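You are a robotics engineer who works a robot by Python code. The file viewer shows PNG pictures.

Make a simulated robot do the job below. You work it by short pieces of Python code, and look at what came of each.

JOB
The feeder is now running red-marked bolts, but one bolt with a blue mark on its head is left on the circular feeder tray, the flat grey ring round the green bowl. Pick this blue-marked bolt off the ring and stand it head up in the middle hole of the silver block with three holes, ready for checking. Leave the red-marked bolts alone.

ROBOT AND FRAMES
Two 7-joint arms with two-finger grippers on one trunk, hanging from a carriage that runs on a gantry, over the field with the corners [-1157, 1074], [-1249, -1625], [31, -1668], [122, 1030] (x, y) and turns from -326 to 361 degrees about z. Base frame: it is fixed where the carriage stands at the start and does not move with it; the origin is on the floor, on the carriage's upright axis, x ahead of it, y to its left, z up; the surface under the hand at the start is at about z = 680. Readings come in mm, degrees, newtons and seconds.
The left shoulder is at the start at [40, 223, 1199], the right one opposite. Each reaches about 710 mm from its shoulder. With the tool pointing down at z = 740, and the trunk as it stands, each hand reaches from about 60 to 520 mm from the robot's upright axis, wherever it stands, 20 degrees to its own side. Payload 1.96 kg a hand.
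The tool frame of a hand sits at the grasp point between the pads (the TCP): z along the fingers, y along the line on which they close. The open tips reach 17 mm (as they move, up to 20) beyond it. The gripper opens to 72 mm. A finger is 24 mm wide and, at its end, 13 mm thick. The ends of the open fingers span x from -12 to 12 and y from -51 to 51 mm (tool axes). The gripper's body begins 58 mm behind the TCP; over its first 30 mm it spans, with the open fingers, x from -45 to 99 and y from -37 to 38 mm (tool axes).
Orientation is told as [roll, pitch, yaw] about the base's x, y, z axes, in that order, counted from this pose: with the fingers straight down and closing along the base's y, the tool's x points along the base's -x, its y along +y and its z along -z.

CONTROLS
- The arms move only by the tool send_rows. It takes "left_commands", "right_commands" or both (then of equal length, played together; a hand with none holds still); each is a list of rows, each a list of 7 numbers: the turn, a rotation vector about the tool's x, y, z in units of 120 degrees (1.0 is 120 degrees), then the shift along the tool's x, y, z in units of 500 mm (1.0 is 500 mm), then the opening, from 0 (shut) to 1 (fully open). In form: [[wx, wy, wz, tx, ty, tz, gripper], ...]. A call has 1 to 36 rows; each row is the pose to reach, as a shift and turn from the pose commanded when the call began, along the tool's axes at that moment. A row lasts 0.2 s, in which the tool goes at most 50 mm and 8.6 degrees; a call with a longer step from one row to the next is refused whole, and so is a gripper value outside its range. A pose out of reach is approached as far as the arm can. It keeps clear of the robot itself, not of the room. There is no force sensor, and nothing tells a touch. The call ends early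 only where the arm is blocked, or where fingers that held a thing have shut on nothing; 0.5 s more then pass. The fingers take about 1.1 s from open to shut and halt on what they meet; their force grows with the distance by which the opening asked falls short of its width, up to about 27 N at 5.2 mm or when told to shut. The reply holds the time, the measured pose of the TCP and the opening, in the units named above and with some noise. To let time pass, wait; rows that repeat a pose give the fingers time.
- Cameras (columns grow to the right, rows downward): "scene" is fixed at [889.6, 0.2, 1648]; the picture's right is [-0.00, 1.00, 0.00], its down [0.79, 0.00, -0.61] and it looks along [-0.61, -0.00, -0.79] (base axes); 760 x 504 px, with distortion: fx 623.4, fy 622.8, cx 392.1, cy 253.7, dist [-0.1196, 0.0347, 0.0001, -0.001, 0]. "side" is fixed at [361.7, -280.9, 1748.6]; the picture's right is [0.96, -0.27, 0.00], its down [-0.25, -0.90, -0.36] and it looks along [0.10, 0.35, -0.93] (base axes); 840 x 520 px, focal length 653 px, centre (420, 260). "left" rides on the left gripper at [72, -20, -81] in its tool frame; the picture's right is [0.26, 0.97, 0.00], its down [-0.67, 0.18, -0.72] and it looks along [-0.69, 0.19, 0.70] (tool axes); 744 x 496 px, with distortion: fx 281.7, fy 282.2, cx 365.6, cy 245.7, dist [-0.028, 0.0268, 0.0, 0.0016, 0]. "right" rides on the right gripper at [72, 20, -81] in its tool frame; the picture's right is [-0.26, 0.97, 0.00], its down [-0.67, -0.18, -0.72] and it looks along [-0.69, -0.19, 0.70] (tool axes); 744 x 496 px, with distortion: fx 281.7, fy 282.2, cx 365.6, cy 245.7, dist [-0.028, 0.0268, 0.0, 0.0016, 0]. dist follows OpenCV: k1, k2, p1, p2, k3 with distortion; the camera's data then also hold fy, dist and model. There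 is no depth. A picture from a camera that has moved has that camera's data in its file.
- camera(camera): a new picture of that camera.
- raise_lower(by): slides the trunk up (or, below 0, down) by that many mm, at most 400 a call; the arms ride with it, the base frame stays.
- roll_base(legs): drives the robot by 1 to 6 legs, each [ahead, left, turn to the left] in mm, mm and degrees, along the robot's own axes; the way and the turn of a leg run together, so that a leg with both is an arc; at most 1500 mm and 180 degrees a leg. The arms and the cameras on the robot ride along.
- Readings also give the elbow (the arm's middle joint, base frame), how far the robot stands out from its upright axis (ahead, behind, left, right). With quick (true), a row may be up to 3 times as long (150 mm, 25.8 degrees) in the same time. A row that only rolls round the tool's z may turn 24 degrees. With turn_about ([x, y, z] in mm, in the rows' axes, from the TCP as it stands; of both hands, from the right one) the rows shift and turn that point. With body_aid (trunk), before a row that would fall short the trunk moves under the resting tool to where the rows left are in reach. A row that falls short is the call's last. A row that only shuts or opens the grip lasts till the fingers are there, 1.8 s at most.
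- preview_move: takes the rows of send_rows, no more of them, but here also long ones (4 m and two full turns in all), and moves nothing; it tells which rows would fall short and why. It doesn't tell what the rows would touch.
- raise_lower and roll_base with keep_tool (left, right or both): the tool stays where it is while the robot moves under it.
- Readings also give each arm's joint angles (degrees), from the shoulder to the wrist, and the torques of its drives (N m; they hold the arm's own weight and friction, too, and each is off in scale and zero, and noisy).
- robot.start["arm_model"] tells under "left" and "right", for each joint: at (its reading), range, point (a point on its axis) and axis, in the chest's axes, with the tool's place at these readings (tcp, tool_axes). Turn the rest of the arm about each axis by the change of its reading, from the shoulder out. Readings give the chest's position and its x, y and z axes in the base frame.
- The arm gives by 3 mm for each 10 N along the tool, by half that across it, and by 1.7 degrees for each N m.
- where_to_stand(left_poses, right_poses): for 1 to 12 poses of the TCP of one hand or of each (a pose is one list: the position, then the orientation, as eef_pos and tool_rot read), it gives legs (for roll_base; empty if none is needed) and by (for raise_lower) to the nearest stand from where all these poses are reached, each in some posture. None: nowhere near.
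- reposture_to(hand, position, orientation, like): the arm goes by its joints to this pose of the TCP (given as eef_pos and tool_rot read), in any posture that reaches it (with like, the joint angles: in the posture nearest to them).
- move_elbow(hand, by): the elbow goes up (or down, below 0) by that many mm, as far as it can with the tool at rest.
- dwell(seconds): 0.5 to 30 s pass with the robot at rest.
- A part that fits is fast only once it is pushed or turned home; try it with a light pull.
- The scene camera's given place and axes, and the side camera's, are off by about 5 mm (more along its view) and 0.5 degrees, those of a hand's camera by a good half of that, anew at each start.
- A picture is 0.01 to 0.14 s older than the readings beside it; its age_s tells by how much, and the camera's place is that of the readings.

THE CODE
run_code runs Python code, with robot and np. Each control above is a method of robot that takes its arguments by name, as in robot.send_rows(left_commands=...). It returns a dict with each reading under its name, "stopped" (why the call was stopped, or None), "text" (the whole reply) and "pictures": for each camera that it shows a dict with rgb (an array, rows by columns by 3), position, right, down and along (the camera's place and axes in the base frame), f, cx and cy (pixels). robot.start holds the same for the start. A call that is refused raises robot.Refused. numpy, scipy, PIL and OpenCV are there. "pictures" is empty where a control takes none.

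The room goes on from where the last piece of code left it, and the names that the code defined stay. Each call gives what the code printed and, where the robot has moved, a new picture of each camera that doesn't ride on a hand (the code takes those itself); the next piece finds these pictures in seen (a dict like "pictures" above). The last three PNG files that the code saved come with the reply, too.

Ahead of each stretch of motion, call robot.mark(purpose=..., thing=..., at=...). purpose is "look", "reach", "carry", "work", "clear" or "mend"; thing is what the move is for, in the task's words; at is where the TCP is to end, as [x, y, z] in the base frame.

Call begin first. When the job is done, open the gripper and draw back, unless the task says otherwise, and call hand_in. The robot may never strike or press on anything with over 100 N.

Request:
begin()

```text
The code runs in /workdir/runs/start0.
clock: 0.0
left_eef_pos: [459.2, 242.7, 1159.8]
left_tool_rot: [0.0, 0.0, 0.0]
left_finger_gap: 72.1
left_joint angles: [149.6, 1.1, -2.7, 81.7, -1.1, -67.9, -1.9]
left_joint torques: [12.7, -0.59, -0.21, -4.77, -0.01, 0.11, 0.1]
left_elbow: [195.8, 228.5, 1410.3]
right_eef_pos: [349.8, -113.1, 1171.0]
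right_tool_rot: [0.0, 0.0, 0.0]
right_finger_gap: 72.1
right_joint angles: [162.6, 8.4, 37.3, 106.3, 35.2, -59.5, 3.3]
right_joint torques: [8.34, 2.01, 1.81, -4.93, 0.02, 0.06, -0.03]
right_elbow: [139.1, -242.1, 1438.9]
trunk travel left (down, up): [-522.0, 318.0]
robot x, y, heading: [-1.4, -0.6, 0.1]
stands out: [504.0, 94.0, 293.0, 305.0]
chest position: [0.6, -0.4, 1199.2]
chest axes: [[1.0, 0.0, 0.0], [0.0, 1.0, 0.0], [0.0, 0.0, 1.0]]
at 0 s; pictures: scene, side
```

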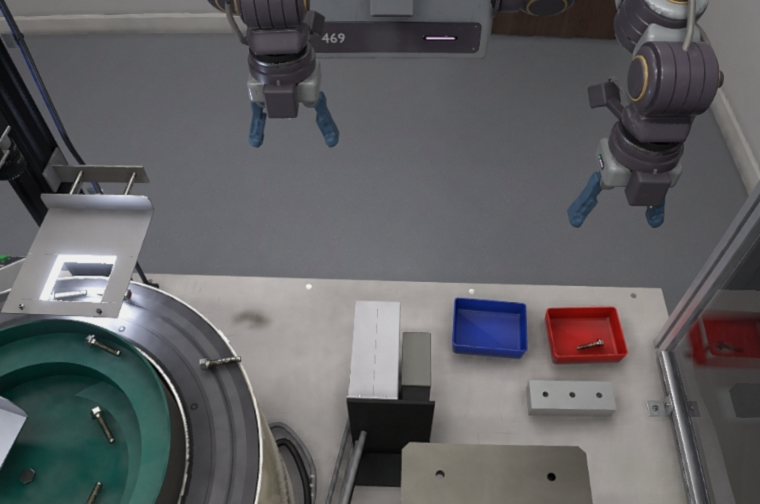

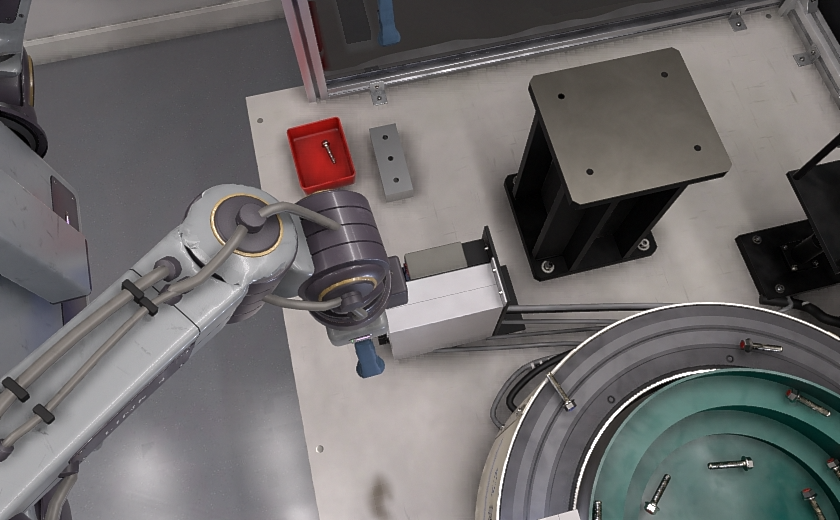

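```python
from PIL import Image
import cv2
print(robot.start.keys())
P=robot.start['pictures']
for k,v in P.items():
    print(k,{a:(b if a!='rgb' else b.shape) for a,b in v.items()})
def crop(p,box,s,name):
    im=Image.fromarray(p['rgb'].astype(np.uint8)).crop(box)
    im=im.resize((int(im.width*s),int(im.height*s)),Image.BICUBIC); im.save(name)
crop(P['side'],(520,350,620,430),10,'a.png')
crop(P['scene'],(170,330,270,400),10,'b.png')
print(robot.start['arm_model'])
```

```text
dict_keys(['stopped', 'text', 'clock', 'left_eef_pos', 'left_tool_rot', 'left_finger_gap', 'left_joint angles', 'left_joint torques', 'left_elbow', 'right_eef_pos', 'right_tool_rot', 'right_finger_gap', 'right_joint angles', 'right_joint torques', 'right_elbow', 'trunk travel left (down, up)', 'robot x, y, heading', 'stands out', 'chest position', 'chest axes', 'pictures', 'arm_model'])
scene {'position': array([8.896e+02, 2.000e-01, 1.648e+03]), 'right': array([-0.0013,  1.    ,  0.    ]), 'down': array([ 0.7916,  0.001 , -0.611 ]), 'along': array([-0.611 , -0.0008, -0.7916]), 'f': 623.4, 'cx': 392.1, 'cy': 253.7, 'fy': 622.8, 'dist': array([-1.196e-01,  3.470e-02,  1.000e-04, -1.000e-03,  0.000e+00]), 'model': 'radial', 'age_s': 0.086, 'rgb': (504, 760, 3)}
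right {'position': array([ 277.5,  -95.5, 1253.8]), 'right': array([ 2.598e-01,  9.657e-01, -4.000e-04]), 'down': array([ 0.6744, -0.1812,  0.7159]), 'along': array([ 0.6912, -0.1862, -0.6982]), 'f': 281.7, 'cx': 365.6, 'cy': 245.7, 'fy': 282.2, 'dist': array([-0.028 ,  0.0268,  0.    ,  0.0016,  0.    ]), 'model': 'radial', 'age_s': 0.11, 'rgb': (496, 744, 3)}
left {'position': array([ 386.4,  222.3, 1240.4]), 'right': array([-2.618e-01,  9.652e-01,  1.000e-04]), 'down': array([0.674 , 0.1827, 0.7158]), 'along': array([ 0.6908,  0.1875, -0.6984]), 'f': 281.7, 'cx': 365.6, 'cy': 245.7, 'fy': 282.2, 'dist': array([-0.028 ,  0.0268,  0.    ,  0.0016,  0.    ]), 'model': 'radial', 'age_s': 0.096, 'rgb': (496, 744, 3)}
side {'position': array([ 361.7, -280.9, 1748.6]), 'right': array([ 0.9641, -0.2655,  0.    ]), 'down': array([-0.2479, -0.9002, -0.3581]), 'along': array([ 0.0951,  0.3453, -0.9337]), 'f': 653.0, 'cx': 420.0, 'cy': 260.0, 'age_s': 0.089, 'rgb': (520, 840, 3)}
{'left': {'at': [149.62, 1.11, -2.75, 81.66, -1.14, -67.93, -1.88], 'range': [[-66.0, 170.0], [-23.0, 147.0], [-147.0, 147.0], [2.0, 144.0], [-84.0, 84.0], [-115.0, 115.0], [-172.0, 172.0]], 'point': [[40.0, 157.9, 0.0], [40.0, 222.7, 0.0], [79.5, 224.2, 67.5], [195.7, 229.1, 210.7], [394.9, 239.7, 159.9], [459.2, 241.8, 133.8], [459.2, 241.8, 78.8]], 'axis': [[0.0, -1.0, 0.0], [-0.8627, 0.0, 0.5058], [-0.5057, -0.0194, -0.8625], [-0.0512, 0.9987, 0.0076], [0.3754, 0.0122, 0.9268], [0.0327, -0.9995, -0.0001], [-0.0001, -0.0001, 1.0]], 'slides': [False, False, False, False, False, False, False], 'tcp': [459.2, 241.8, -39.2], 'tool_axes': [[-1.0, 0.0, -0.0001], [0.0, 1.0, 0.0001], [0.0001, 0.0001, -1.0]]}, 'right': {'at': [162.58, 8.35, 37.27, 106.33, 35.19, -59.55, 3.27], 'range': [[-66.0, 170.0], [-23.0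, 147.0], [-147.0, 147.0], [2.0, 144.0], [-84.0, 84.0], [-115.0, 115.0], [-172.0, 172.0]], 'point': [[40.0, -157.9, 0.0], [40.0, -222.7, 0.0], [63.2, -234.0, 73.8], [139.0, -243.9, 241.7], [289.8, -117.5, 181.3], [349.6, -114.0, 146.2], [349.7, -114.0, 91.2]], 'axis': [[0.0, -1.0, 0.0], [0.9541, 0.0, -0.2995], [0.2963, -0.1453, 0.944], [-0.5432, 0.7873, 0.2917], [-0.5052, -0.0291, -0.8625], [0.0575, -0.9983, 0.0], [0.0009, 0.0001, -1.0]], 'slides': [False, False, False, False, False, False, False], 'tcp': [349.8, -114.0, -26.8], 'tool_axes': [[-1.0, -0.0005, -0.0009], [-0.0005, 1.0, 0.0001], [0.0009, 0.0001, -1.0]]}}
at 0 s; pictures: a.png, b.png
```

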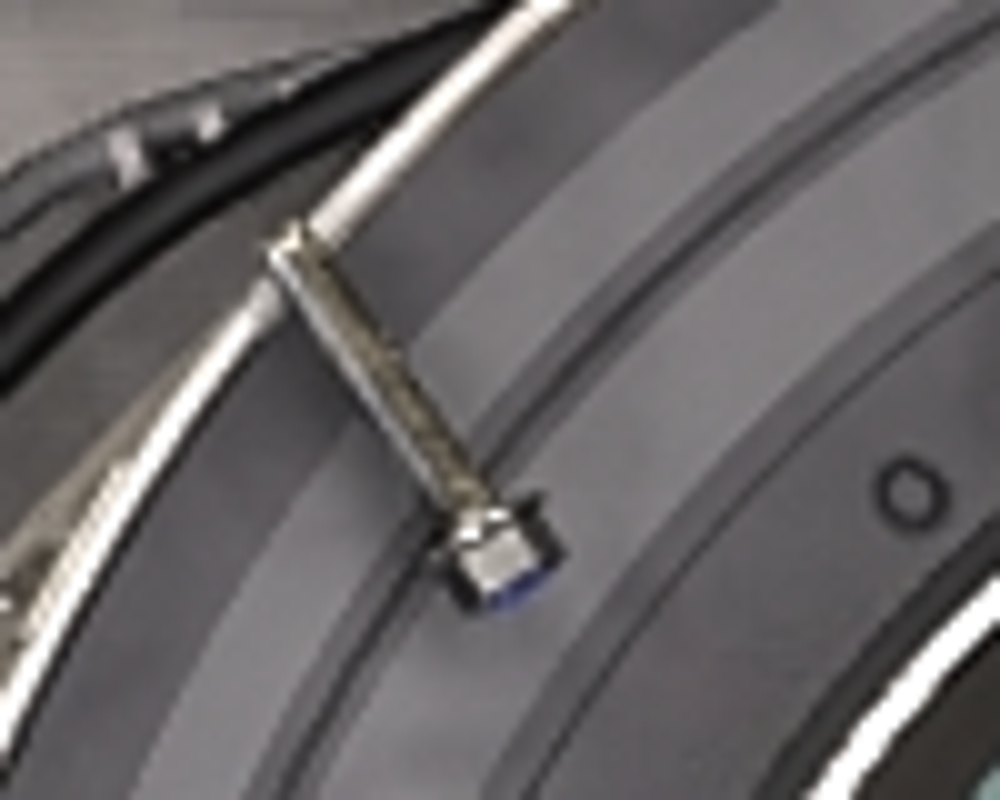

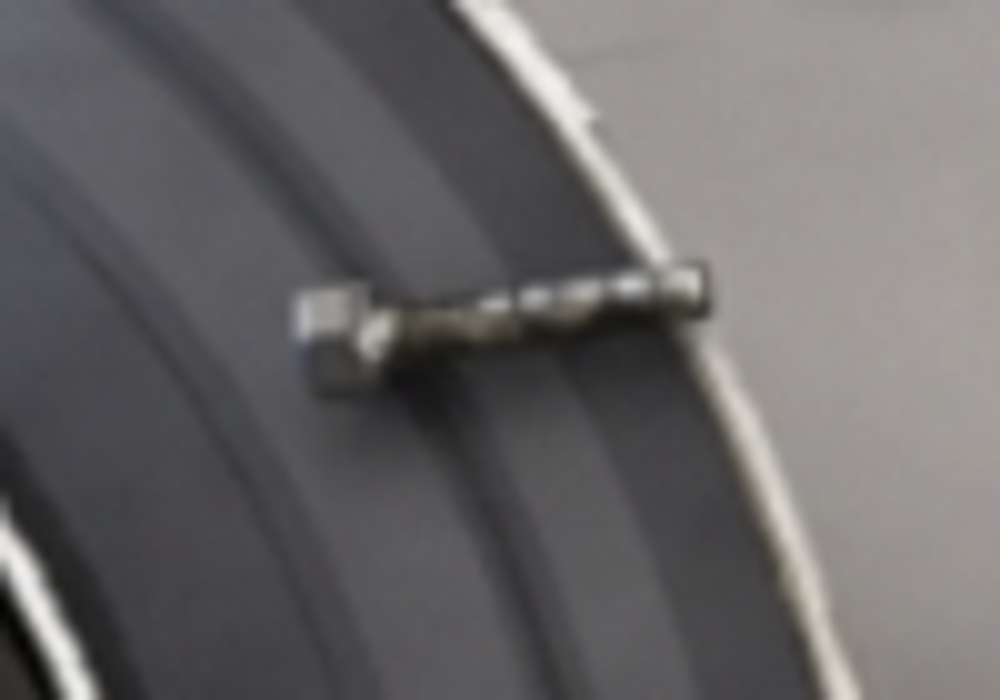

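```python
def ray(p,u,v):
    K=np.array([[p['f'],0,p['cx']],[0,p.get('fy',p['f']),p['cy']],[0,0,1.]])
    d=np.array(p.get('dist',np.zeros(5)),float)
    xy=cv2.undistortPointsIter(np.array([[[u,v]]],float),K,d,None,None,(3,100,1e-10))[0,0]
    r=xy[0]*np.array(p['right'])+xy[1]*np.array(p['down'])+np.array(p['along'])
    return np.array(p['position'],float),r/np.linalg.norm(r)
def proj(p,X):
    K=np.array([[p['f'],0,p['cx']],[0,p.get('fy',p['f']),p['cy']],[0,0,1.]])
    d=np.array(p.get('dist',np.zeros(5)),float)
    X=np.atleast_2d(X)-np.array(p['position'])
    R=np.array([p['right'],p['down'],p['along']])
    return cv2.projectPoints((X@R.T).astype(float),np.zeros(3),np.zeros(3),K,d)[0][:,0]
def tri(*rs):
    A=np.zeros((3,3));b=np.zeros(3)
    for o,d in rs:
        M=np.eye(3)-np.outer(d,d);A+=M;b+=M@o
    X=np.linalg.solve(A,b)
    return X,[round(np.linalg.norm(np.cross(X-o,d)),2) for o,d in rs]
def atz(r,z):
    o,d=r;return o+d*(z-o[2])/d[2]
np.set_printoptions(precision=2,suppress=True)
print('head',tri(ray(P['side'],569.7,405.7),ray(P['scene'],202.7,363.5)))
print('tip',tri(ray(P['side'],548,373.5),ray(P['scene'],240,358.3)))
for a,b in [((385,137),(599,395)),((390.5,158),(572,395)),((396,180),(545,395))]:
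    print(tri(ray(P['side'],*a),ray(P['scene'],*b)))
crop(P['right'],(0,0,744,496),1.6,'a.png')
crop(P['left'],(0,0,744,496),1.6,'b.png')
crop(P['side'],(420,260,840,520),3,'c.png')
```

```text
head (array([ 553.73, -220.02, 1003.52]), [np.float64(0.64), np.float64(0.64)])
tip (array([ 543.56, -178.44,  998.33]), [np.float64(0.66), np.float64(0.66)])
(array([468.29, 334.76, 734.39]), [np.float64(3.48), np.float64(3.48)])
(array([467.23, 290.88, 733.84]), [np.float64(3.6), np.float64(3.6)])
(array([465.75, 247.39, 731.68]), [np.float64(3.37), np.float64(3.37)])
at 0 s; pictures: a.png, b.png, c.png
```

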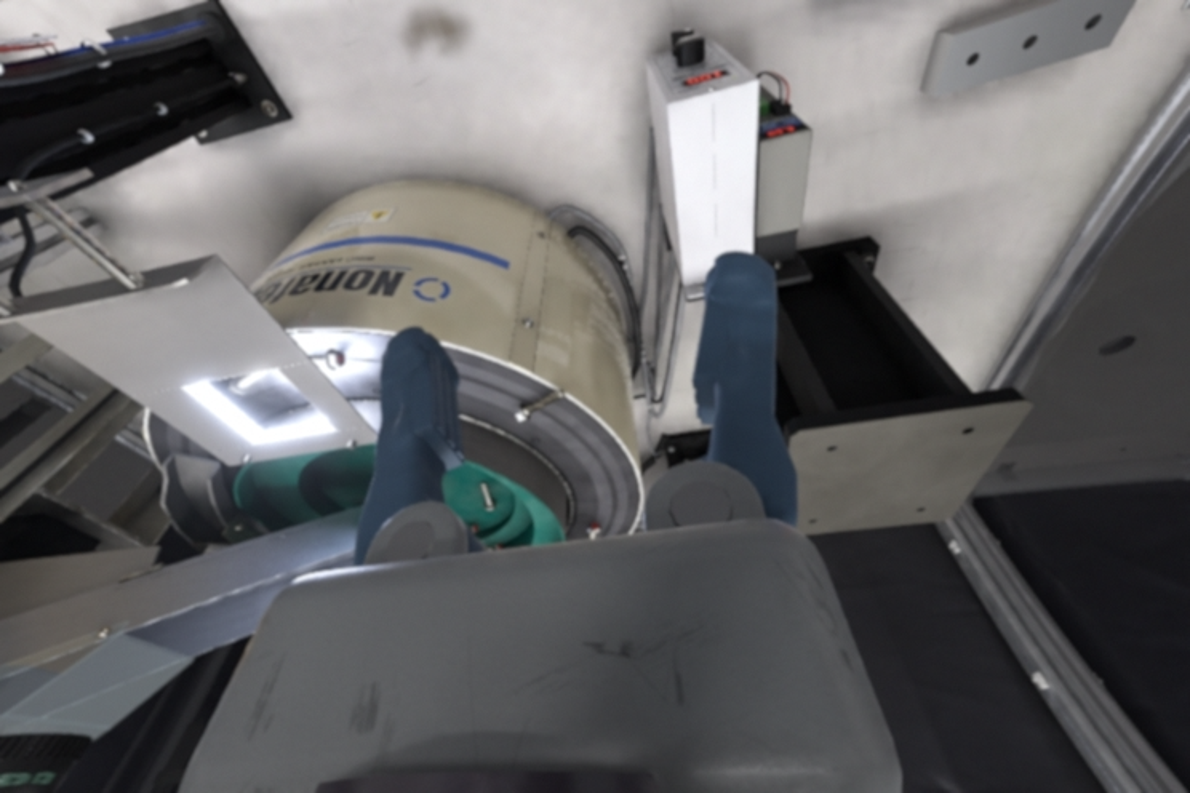

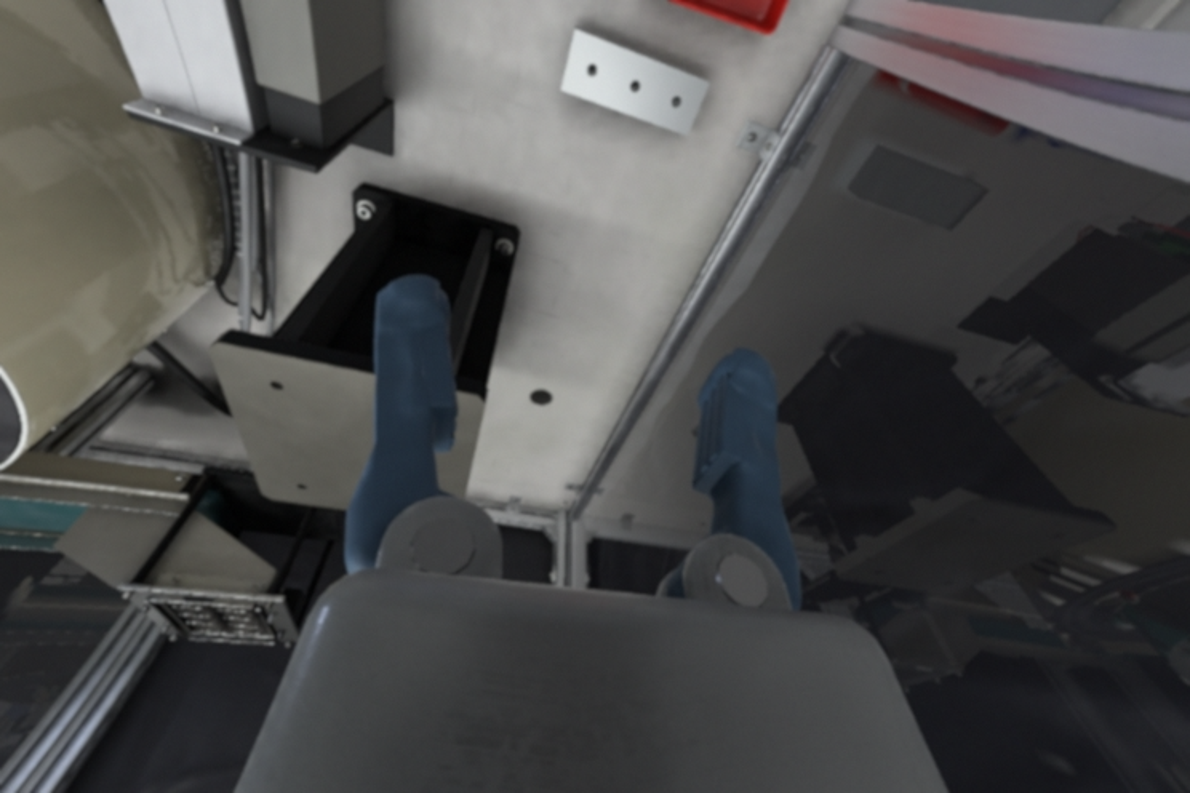

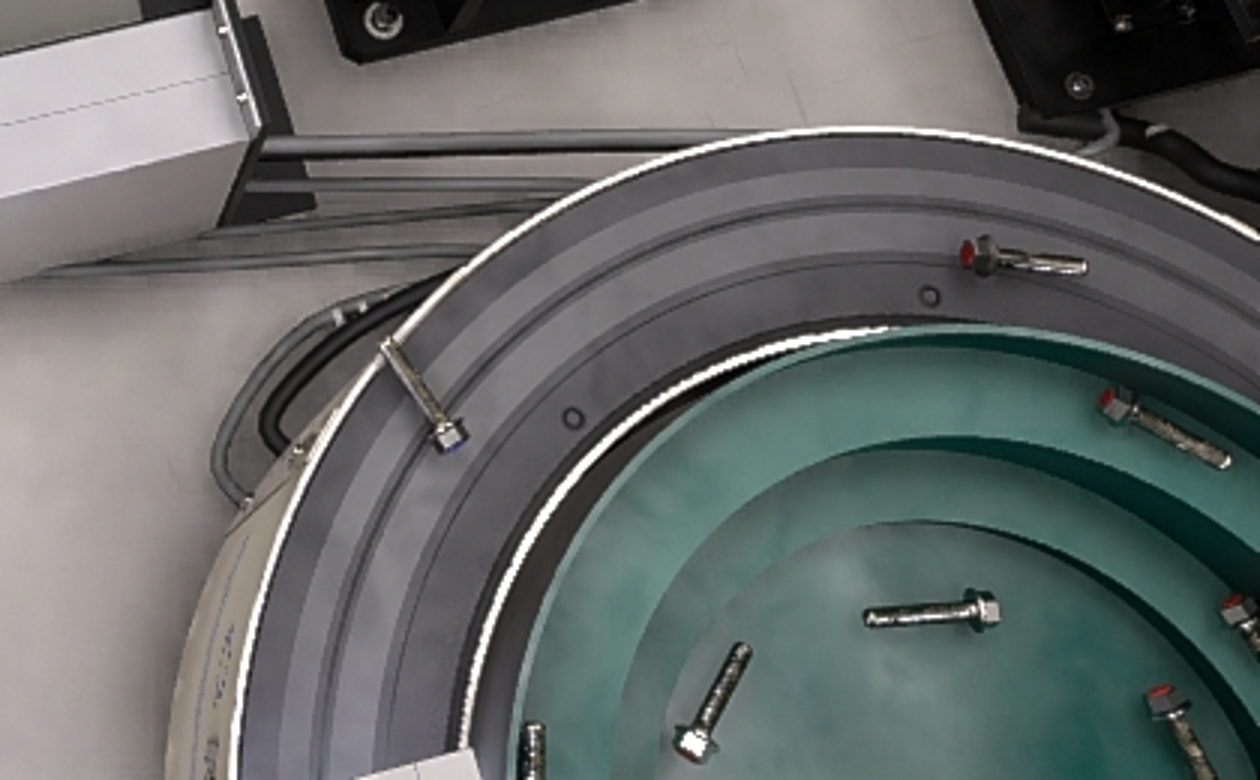

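```python
def mosaic(items,name,H=500):
    ims=[]
    for p,box in items:
        im=Image.fromarray(p['rgb'].astype(np.uint8)).crop(box); s=H/im.height
        ims.append(im.resize((int(im.width*s),H),Image.BICUBIC))
    W=sum(i.width for i in ims); M=Image.new('RGB',(W,H)); x=0
    for i in ims: M.paste(i,(x,0)); x+=i.width
    M.save(name)
def avg(cam,n=8):
    ps=[robot.camera(camera=cam)['pictures'][cam] for _ in range(n)]
    p=dict(ps[0]); p['rgb']=np.mean([q['rgb'].astype(float) for q in ps],0)
    for k in ['position','right','down','along']: p[k]=np.mean([q[k] for q in ps],0)
    return p
A0={c:avg(c,6) for c in ['scene','side','left','right']}
mosaic([(A0['scene'],(230,60,350,160)),(A0['scene'],(560,130,690,240)),(A0['side'],(320,280,420,390))],'a.png',550)
mosaic([(A0['right'],(210,140,520,370))],'b.png',900)
mosaic([(A0['scene'],(520,320,630,430)),(A0['side'],(310,110,420,210)),(A0['left'],(340,5,450,95))],'c.png',550)
print(robot.camera(camera='side')['clock'])
```

```text
Traceback (most recent call last):
  File "code3", line 19, in <module>
    print(robot.camera(camera='side')['clock'])
          ~~~~~~~~~~~~~~~~~~~~~~~~~~~^^^^^^^^^
KeyError: 'clock'
at 0 s; pictures: a.png, b.png, c.png
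```

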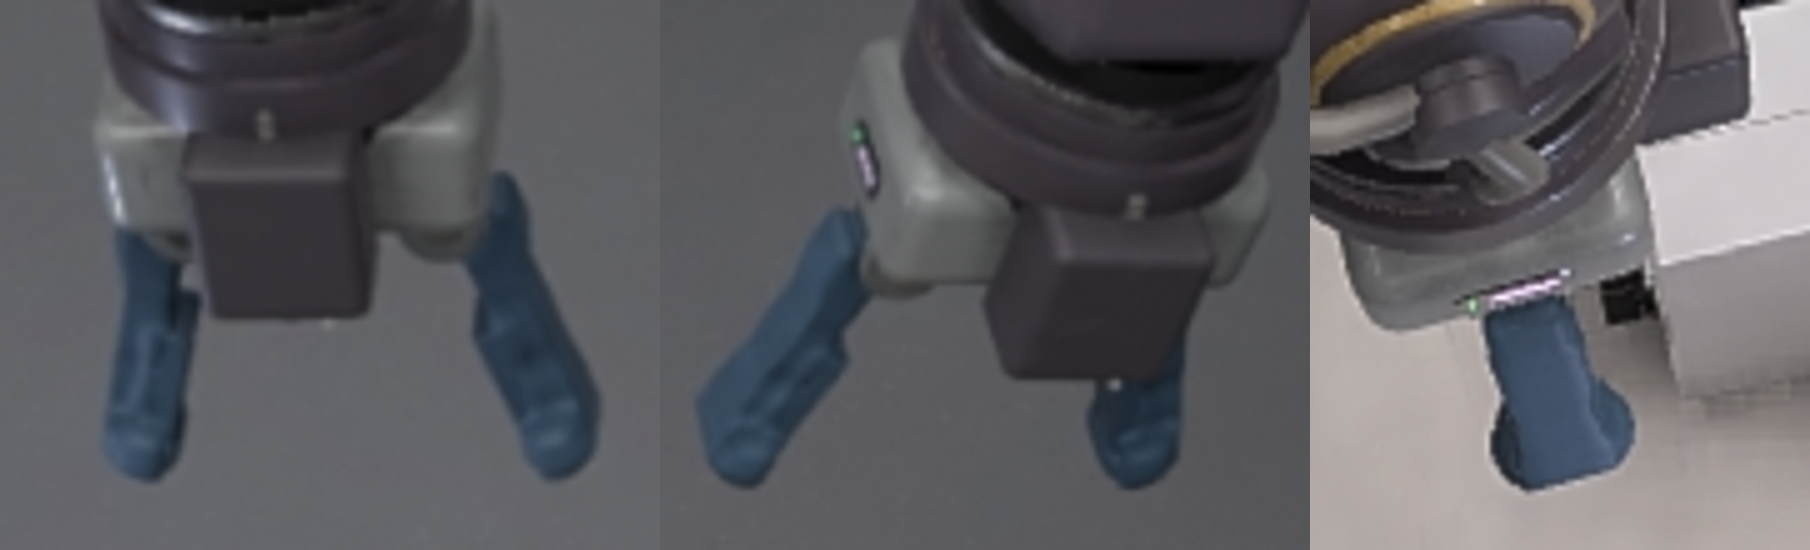

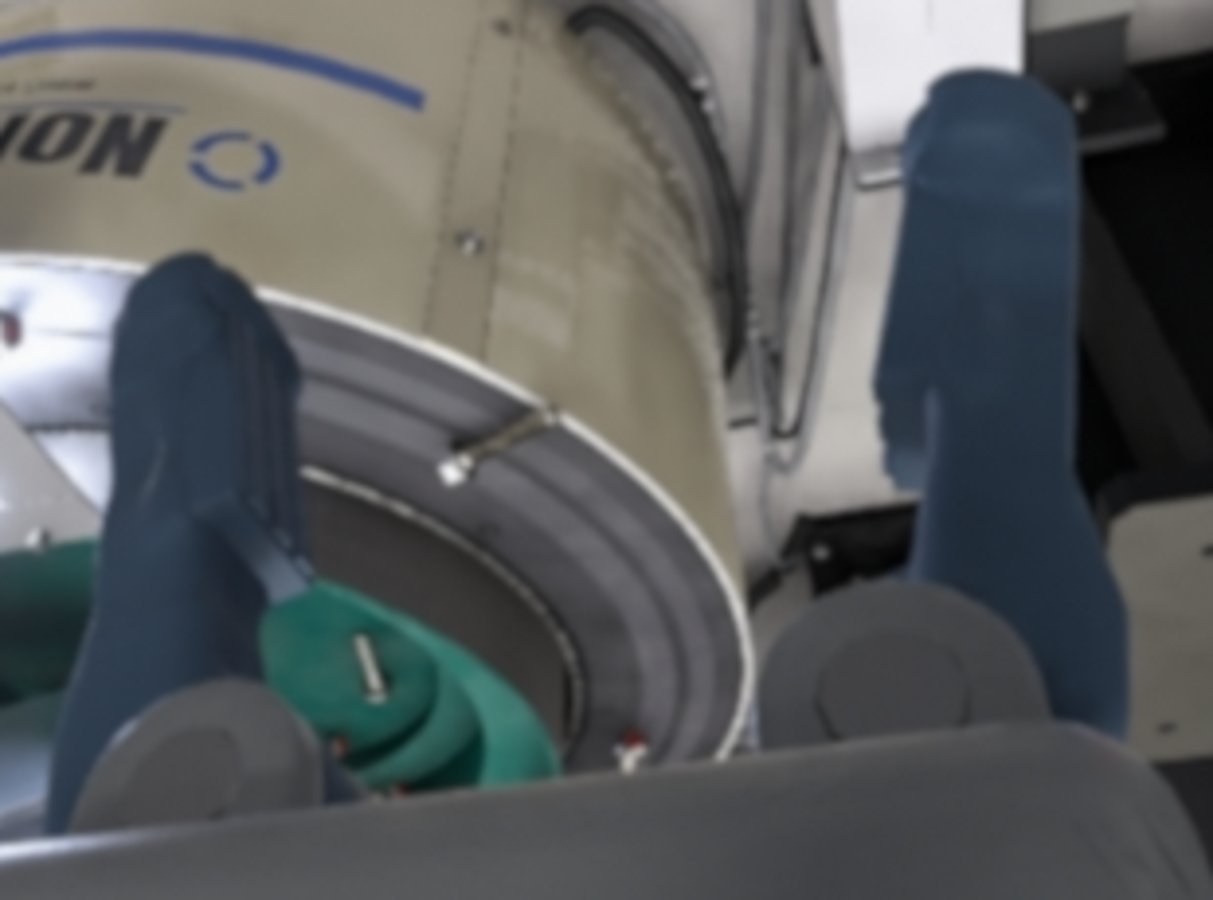

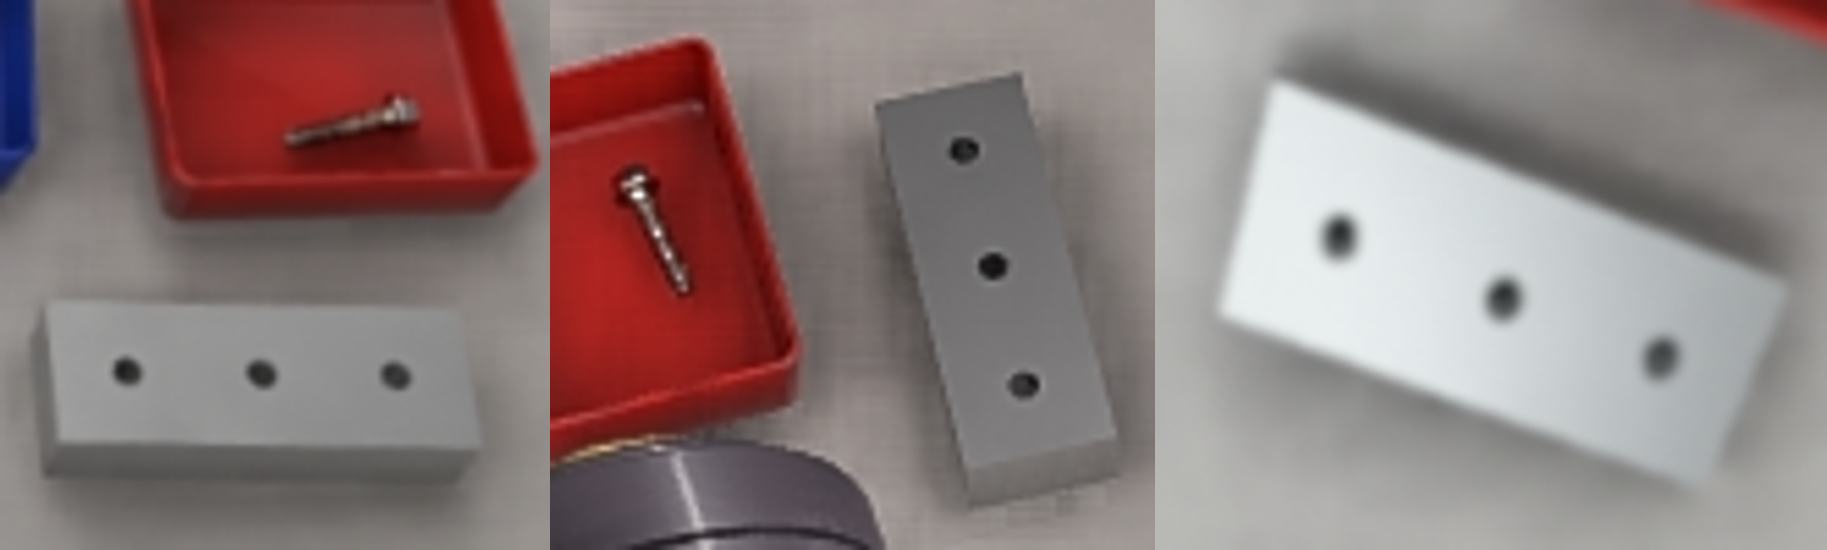

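```python
def blob(p,u,v,r=6,sign=1):
    g=p['rgb'].astype(float).mean(2)
    for it in range(3):
        u0,v0=int(round(u)),int(round(v))
        yy,xx=np.mgrid[v0-r:v0+r+1,u0-r:u0+r+1]
        w=g[v0-r:v0+r+1,u0-r:u0+r+1]
        rr=np.hypot(xx-u,yy-v); ring=(rr>r-1.2)&(rr<=r+0.3)
        Am=np.c_[np.ones(ring.sum()),xx[ring]-u,yy[ring]-v]; c=np.linalg.lstsq(Am,w[ring],rcond=None)[0]
        d=sign*(c[0]+c[1]*(xx-u)+c[2]*(yy-v)-w); d[rr>r-0.8]=0
        m=d.max(); d=np.clip((d-0.12*m)/(0.45*m),0,1)
        u,v=(d*xx).sum()/d.sum(),(d*yy).sum()/d.sum()
    return np.array([u,v])
F={
'h1':{'scene':(545,394),'side':(396,180),'left':(370,43.5),'right':(608,37)},
'h2':{'scene':(572,394),'side':(390,158),'left':(397,54),'right':(644,26)},
'h3':{'scene':(599,395),'side':(385,137),'left':(423,63),'right':(683,13)},
'p1':{'scene':(440,474),'side':(590,172),'left':(172.5,240.6),'right':(519,280)},
'p2':{'scene':(551,477),'side':(561,96),'right':(604,269)},
'p3':{'side':(697,148),'left':(188,304),'right':(507.5,325.6)},
'p4':{'side':(664,74),'right':(575,318)},
't1':{'scene':(633,295),'side':(260,120)},
's1':{'scene':(195,406),'side':(611,399)},
}
obs={}
for k,d in F.items():
    obs[k]={c:blob(A0[c],*uv,r=7 if c in('scene','right') else 6) for c,uv in d.items()}
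    print(k,obs[k],tri(*[ray(A0[c],*uv) for c,uv in obs[k].items()]))
crop(A0['scene'],(0,140,300,380),4.5,'a.png')
crop(A0['scene'],(320,270,700,504),3.5,'b.png')
crop(A0['right'],(0,90,300,360),4,'c.png')
```

```text
h1 {'scene': array([544.97, 393.86]), 'side': array([395.73, 179.58]), 'left': array([369.74,  43.32]), 'right': array([607.83,  36.58])} (array([464.76, 249.  , 721.26]), [np.float64(4.14), np.float64(7.34), np.float64(7.57), np.float64(9.93)])
h2 {'scene': array([571.85, 394.38]), 'side': array([390.08, 157.99]), 'left': array([396.65,  53.47]), 'right': array([643.46,  25.91])} (array([466.2 , 293.2 , 721.33]), [np.float64(4.11), np.float64(7.68), np.float64(7.63), np.float64(10.02)])
h3 {'scene': array([598.64, 394.75]), 'side': array([384.81, 136.84]), 'left': array([422.33,  63.15]), 'right': array([682.86,  13.46])} (array([467.74, 337.27, 721.76]), [np.float64(4.05), np.float64(8.04), np.float64(7.49), np.float64(10.17)])
p1 {'scene': array([439.87, 472.76]), 'side': array([589.36, 171.43]), 'left': array([172.42, 240.7 ]), 'right': array([519.64, 280.15])} (array([680.73,  52.03, 992.92]), [np.float64(4.22), np.float64(7.3), np.float64(4.35), np.float64(9.57)])
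p2 {'scene': array([550.98, 476.42]), 'side': array([560.85,  95.91]), 'right': array([604.73, 268.98])} (array([684.26, 170.27, 991.37]), [np.float64(2.98), np.float64(9.38), np.float64(8.04)])
p3 {'side': array([697.07, 147.55]), 'left': array([188.19, 303.95]), 'right': array([507.64, 325.57])} (array([835.32,  48.05, 989.26]), [np.float64(7.89), np.float64(3.7), np.float64(9.13)])
p4 {'side': array([663.99,  74.22]), 'right': array([575.26, 318.27])} (array([847.42, 174.62, 979.81]), [np.float64(7.63), np.float64(7.63)])
t1 {'scene': array([633.02, 295.21]), 'side': array([259.58, 120.11])} (array([255.13, 449.82, 704.31]), [np.float64(3.9), np.float64(3.9)])
s1 {'scene': array([193.86, 406.11]), 'side': array([610.76, 399.23])} (array([ 603.5 , -224.31,  994.53]), [np.float64(0.0), np.float64(0.0)])
at 0 s; pictures: a.png, b.png, c.png
```

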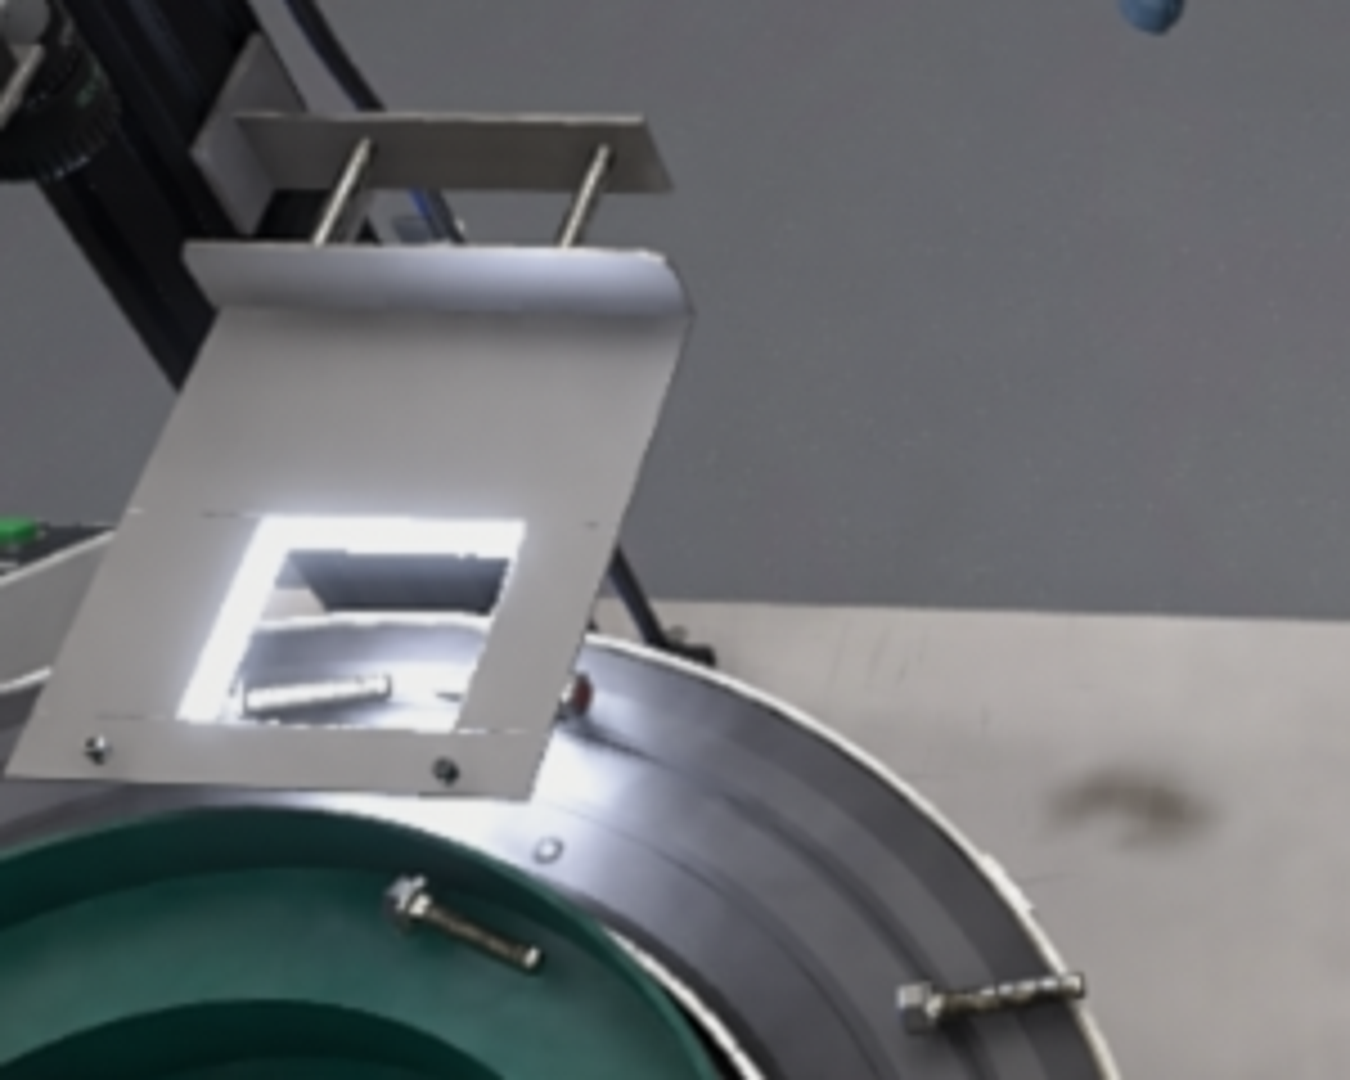

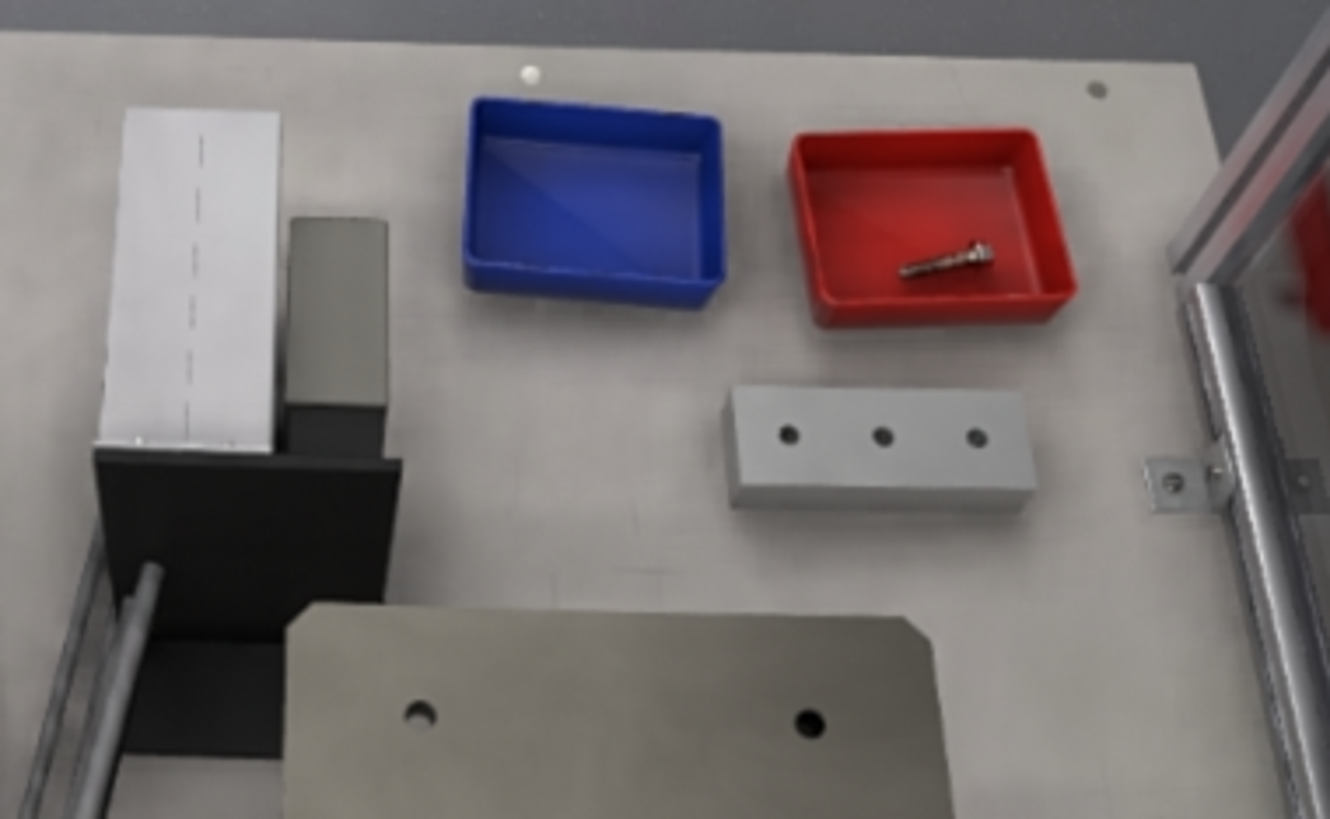

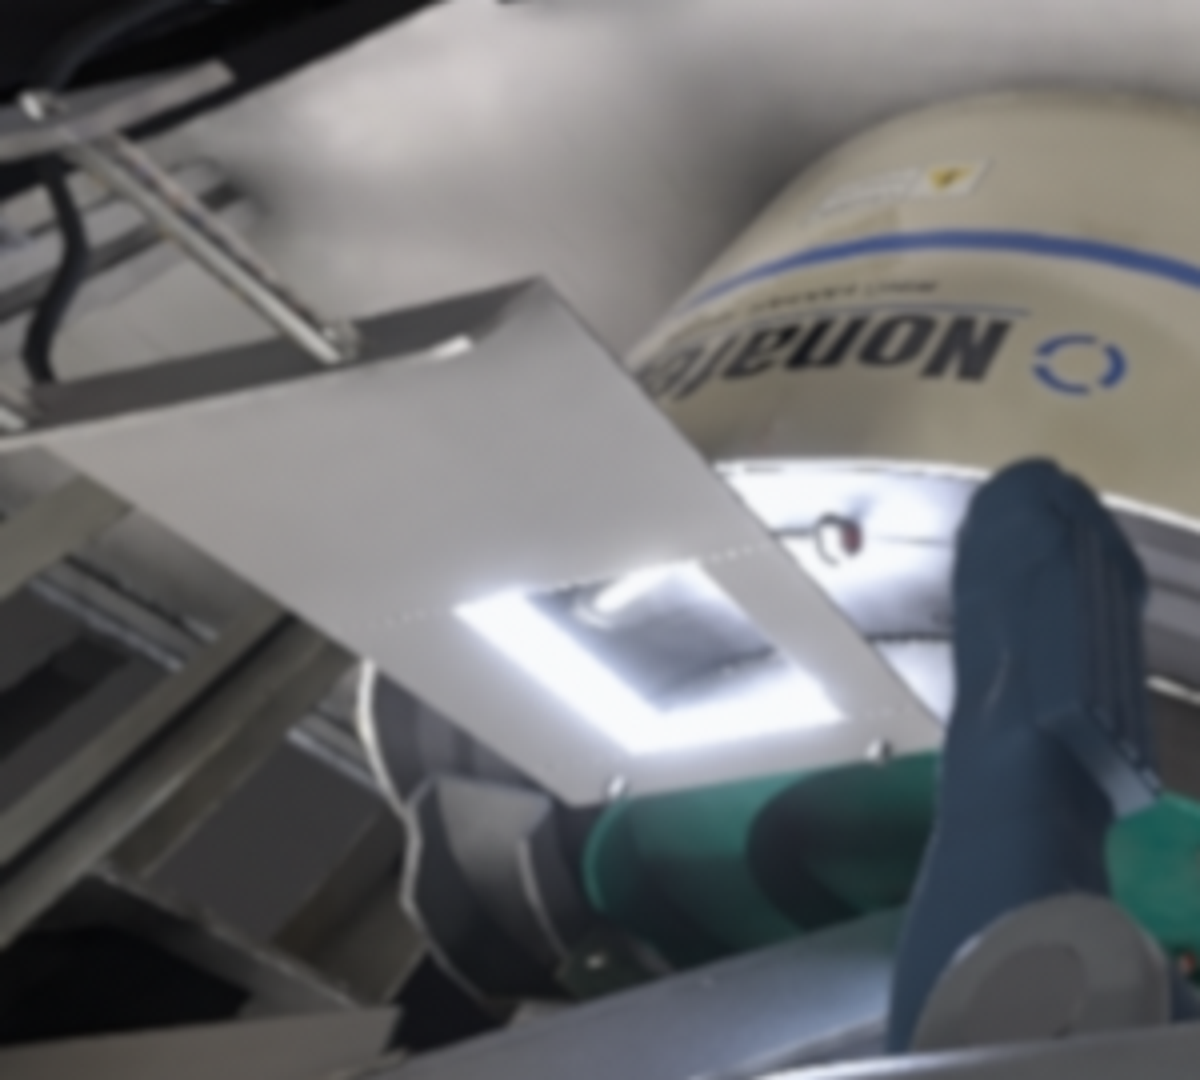

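```python
from scipy.spatial.transform import Rotation as Rot
from scipy.optimize import least_squares
def Z(x0,y0,s): return lambda u,v: np.array([x0+u/s-0.5,y0+v/s-0.5])
sa=Z(0,140,4.5); sb=Z(320,270,3.5); rc=Z(0,90,4); r16=Z(0,0,1.6); sd=Z(420,260,3); rb=Z(210,140,900/230)
obs.pop('s1')
rough={
'hoodc':{'scene':sa(530,798),'side':sd(470,748)},
'hoods1':{'scene':sa(446,770),'right':rc(878,750)},
'hoods2':{'scene':sa(96,750),'right':rc(617,788)},
'hoodw1':{'scene':sa(525,522),'right':rc(695,563)},
'hoodw2':{'scene':sa(262,517),'right':rc(457,610)},
'hoodb':{'scene':sa(695,318),'right':rc(540,277)},
'red1':{'scene':sa(585,695),'right':rc(852,538)},
'bhead':{'scene':Z(170,330,10)(330,340),'side':Z(520,350,10)(502,562),'right':rb(452,470)},
'btip':{'scene':Z(170,330,10)(703,288),'side':Z(520,350,10)(282,237),'right':rb(557,412)},
'wc1':{'scene':sb(127,108),'right':r16(667,103)},
'wc2':{'scene':sb(280,113),'right':r16(758,79)},
'gc2':{'scene':sb(388,220),'right':r16(811,130),'side':np.array([404.5,252.5])},
'gc3':{'scene':sb(387,405),'side':np.array([460,241.]),'left':r16(321,103)},
'bp1':{'scene':sb(95,448),'left':r16(124,106)},
'bp2':{'scene':sb(402,462),'left':r16(318,171),'side':np.array([488,226.])},
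'bk1':{'scene':Z(520,320,5)(47,301),'side':Z(310,110,5.5)(967-550,471),'left':Z(340,5,550/90)(1277-1155,78)},
'bk2':{'scene':Z(520,320,5)(460,310),'side':Z(310,110,5.5)(875-550,104),'left':Z(340,5,550/90)(1788-1155,288)},
'bk3':{'scene':Z(520,320,5)(482,449),'side':Z(310,110,5.5)(1020-550,72),'left':Z(340,5,550/90)(1699-1155,492)},
'bk4':{'scene':Z(520,320,5)(57,443),'side':Z(310,110,5.5)(1116-550,439),'left':Z(340,5,550/90)(1218-1155,315)},
'stain':{'scene':np.array([253,319.]),'right':r16(437,31)},
't2':{'scene':blob(A0['scene'],308,287,7,-1),'side':blob(A0['side'],319,449,6,-1)},
}
rough.pop('stain')
def adj(p,x):
    q=dict(p); R=Rot.from_rotvec(np.radians(x[3:])).as_matrix()
    q['position']=np.array(p['position'])+x[:3]
    for k in ['right','down','along']: q[k]=R@np.array(p[k])
    return q
allo={**obs,**rough}; names=list(allo); cams=['scene','side','left','right']
X0=np.array([tri(*[ray(A0[c],*uv) for c,uv in allo[k].items()])[0] for k in names])
def res(x):
    C={c:adj(A0[c],x[6*i:6*i+6]) for i,c in enumerate(cams)}; X=x[24:].reshape(-1,3); r=[]
    for i,c in enumerate(cams):
        s=1 if i<2 else 0.6
        r+=list(x[6*i:6*i+3]/(4*s))+list(x[6*i+3:6*i+6]/(0.4*s))
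    for k,Xk in zip(names,X):
        for c,uv in allo[k].items(): r+=list((proj(C[c],Xk)[0]-uv)/(0.25 if k in obs else 0.7))
    return np.array(r)
s=least_squares(res,np.r_[np.zeros(24),X0.ravel()],loss='soft_l1',f_scale=2)
print(s.x[:24].reshape(4,6)); C={c:adj(A0[c],s.x[6*i:6*i+6]) for i,c in enumerate(cams)}
camx={c:s.x[6*i:6*i+6] for i,c in enumerate(cams)}
W=dict(zip(names,s.x[24:].reshape(-1,3)))
for k in names: print(k,W[k],[np.round(np.linalg.norm(proj(C[c],W[k])[0]-uv),1).item() for c,uv in allo[k].items()])
```

```text
[[ 6.39 -0.91  3.11  0.07 -0.37  0.02]
 [-0.66 -3.   -5.68 -0.28 -0.   -0.25]
 [-2.49 -2.29 -1.17  0.04  0.38  0.2 ]
 [ 0.66  4.83  1.89 -0.08 -0.25 -0.1 ]]
h1 [467.45 250.7  709.36] [0.0, 0.0, 0.0, 0.0]
h2 [468.95 295.55 709.25] [0.1, 0.1, 0.1, 0.0]
h3 [470.49 340.31 709.5 ] [0.0, 0.1, 0.1, 0.0]
p1 [685.06  50.75 987.13] [0.3, 0.2, 0.1, 0.2]
p2 [689.88 170.77 986.15] [0.2, 0.1, 0.2]
p3 [835.44  45.52 986.96] [0.1, 0.1, 0.1]
p4 [840.02 165.96 986.14] [0.0, 0.0]
t1 [254.63 457.05 680.21] [0.0, 0.0]
hoodc [ 515.72 -329.   1025.91] [0.2, 0.2]
hoods1 [ 509.7  -352.48 1030.34] [0.3, 0.3]
hoods2 [ 505.01 -453.69 1030.19] [0.1, 0.1]
hoodw1 [ 425.94 -353.12 1028.07] [0.6, 0.5]
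hoodw2 [ 423.76 -433.64 1027.56] [0.4, 0.2]
hoodb [ 345.58 -324.15 1025.42] [0.4, 0.2]
red1 [ 456.69 -342.38  986.86] [0.2, 0.2]
bhead [ 556.11 -226.4   988.62] [0.4, 0.7, 0.6]
btip [ 545.4  -183.65  981.43] [0.5, 0.1, 0.4]
wc1 [382.4  -55.39 860.08] [0.0, 0.0]
wc2 [384.8   10.92 860.27] [0.2, 0.1]
gc2 [433.86  55.57 852.94] [0.2, 1.1, 1.1]
gc3 [517.86  53.11 851.39] [0.2, 0.2, 0.1]
bp1 [548.3  -61.84 879.5 ] [1.1, 0.5]
bp2 [556.52  55.78 879.31] [1.2, 0.7, 1.9]
bk1 [441.48 227.13 708.16] [0.3, 0.4, 0.1]
bk2 [447.05 366.03 709.51] [0.4, 0.4, 0.3]
bk3 [496.84 363.72 710.39] [0.2, 0.4, 0.3]
bk4 [491.71 224.56 708.41] [0.1, 0.5, 0.3]
t2 [ 228.73 -158.96  673.28] [0.5, 0.4]
at 0 s; pictures: none, as the robot has not moved
```

```python
def grid(p,box,s,name,step=20,pts=None,gain=1.0):
    im=Image.fromarray(np.clip(p['rgb']*gain,0,255).astype(np.uint8)).crop(box)
    a=np.array(im.resize((int(im.width*s),int(im.height*s)),Image.BICUBIC))
    if step:
        for u in range((box[0]//step+1)*step,box[2],step):
            x=int((u+0.5-box[0])*s); cv2.line(a,(x,0),(x,10),(255,255,0),1); cv2.putText(a,str(u),(x-12,22),0,0.4,(255,255,0),1)
        for v in range((box[1]//step+1)*step,box[3],step):
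            y=int((v+0.5-box[1])*s); cv2.line(a,(0,y),(10,y),(255,255,0),1); cv2.putText(a,str(v),(12,y+4),0,0.4,(255,255,0),1)
    if pts is not None:
        for X,col in pts:
            X=np.atleast_2d(X)
            if X.shape[1]==3:
                d=(X-p['position']); dz=d@p['along']; X=X[(dz>0)&(np.linalg.norm(d,axis=1)<2.2*dz)]
                if len(X)==0: continue
                X=proj(p,X)
            for u,v in X: cv2.circle(a,(int((u+0.5-box[0])*s),int((v+0.5-box[1])*s)),1,col,-1)
    if name: Image.fromarray(a).save(name)
    return a
grid(C['scene'],(0,270,300,504),4,'a.png',gain=1.5)
grid(C['side'],(470,290,840,520),3.5,'b.png',gain=1.3)
grid(C['right'],(80,190,420,360),4,'c.png',gain=1.5);
```

```text
at 0 s; pictures: a.png, b.png, c.png
```

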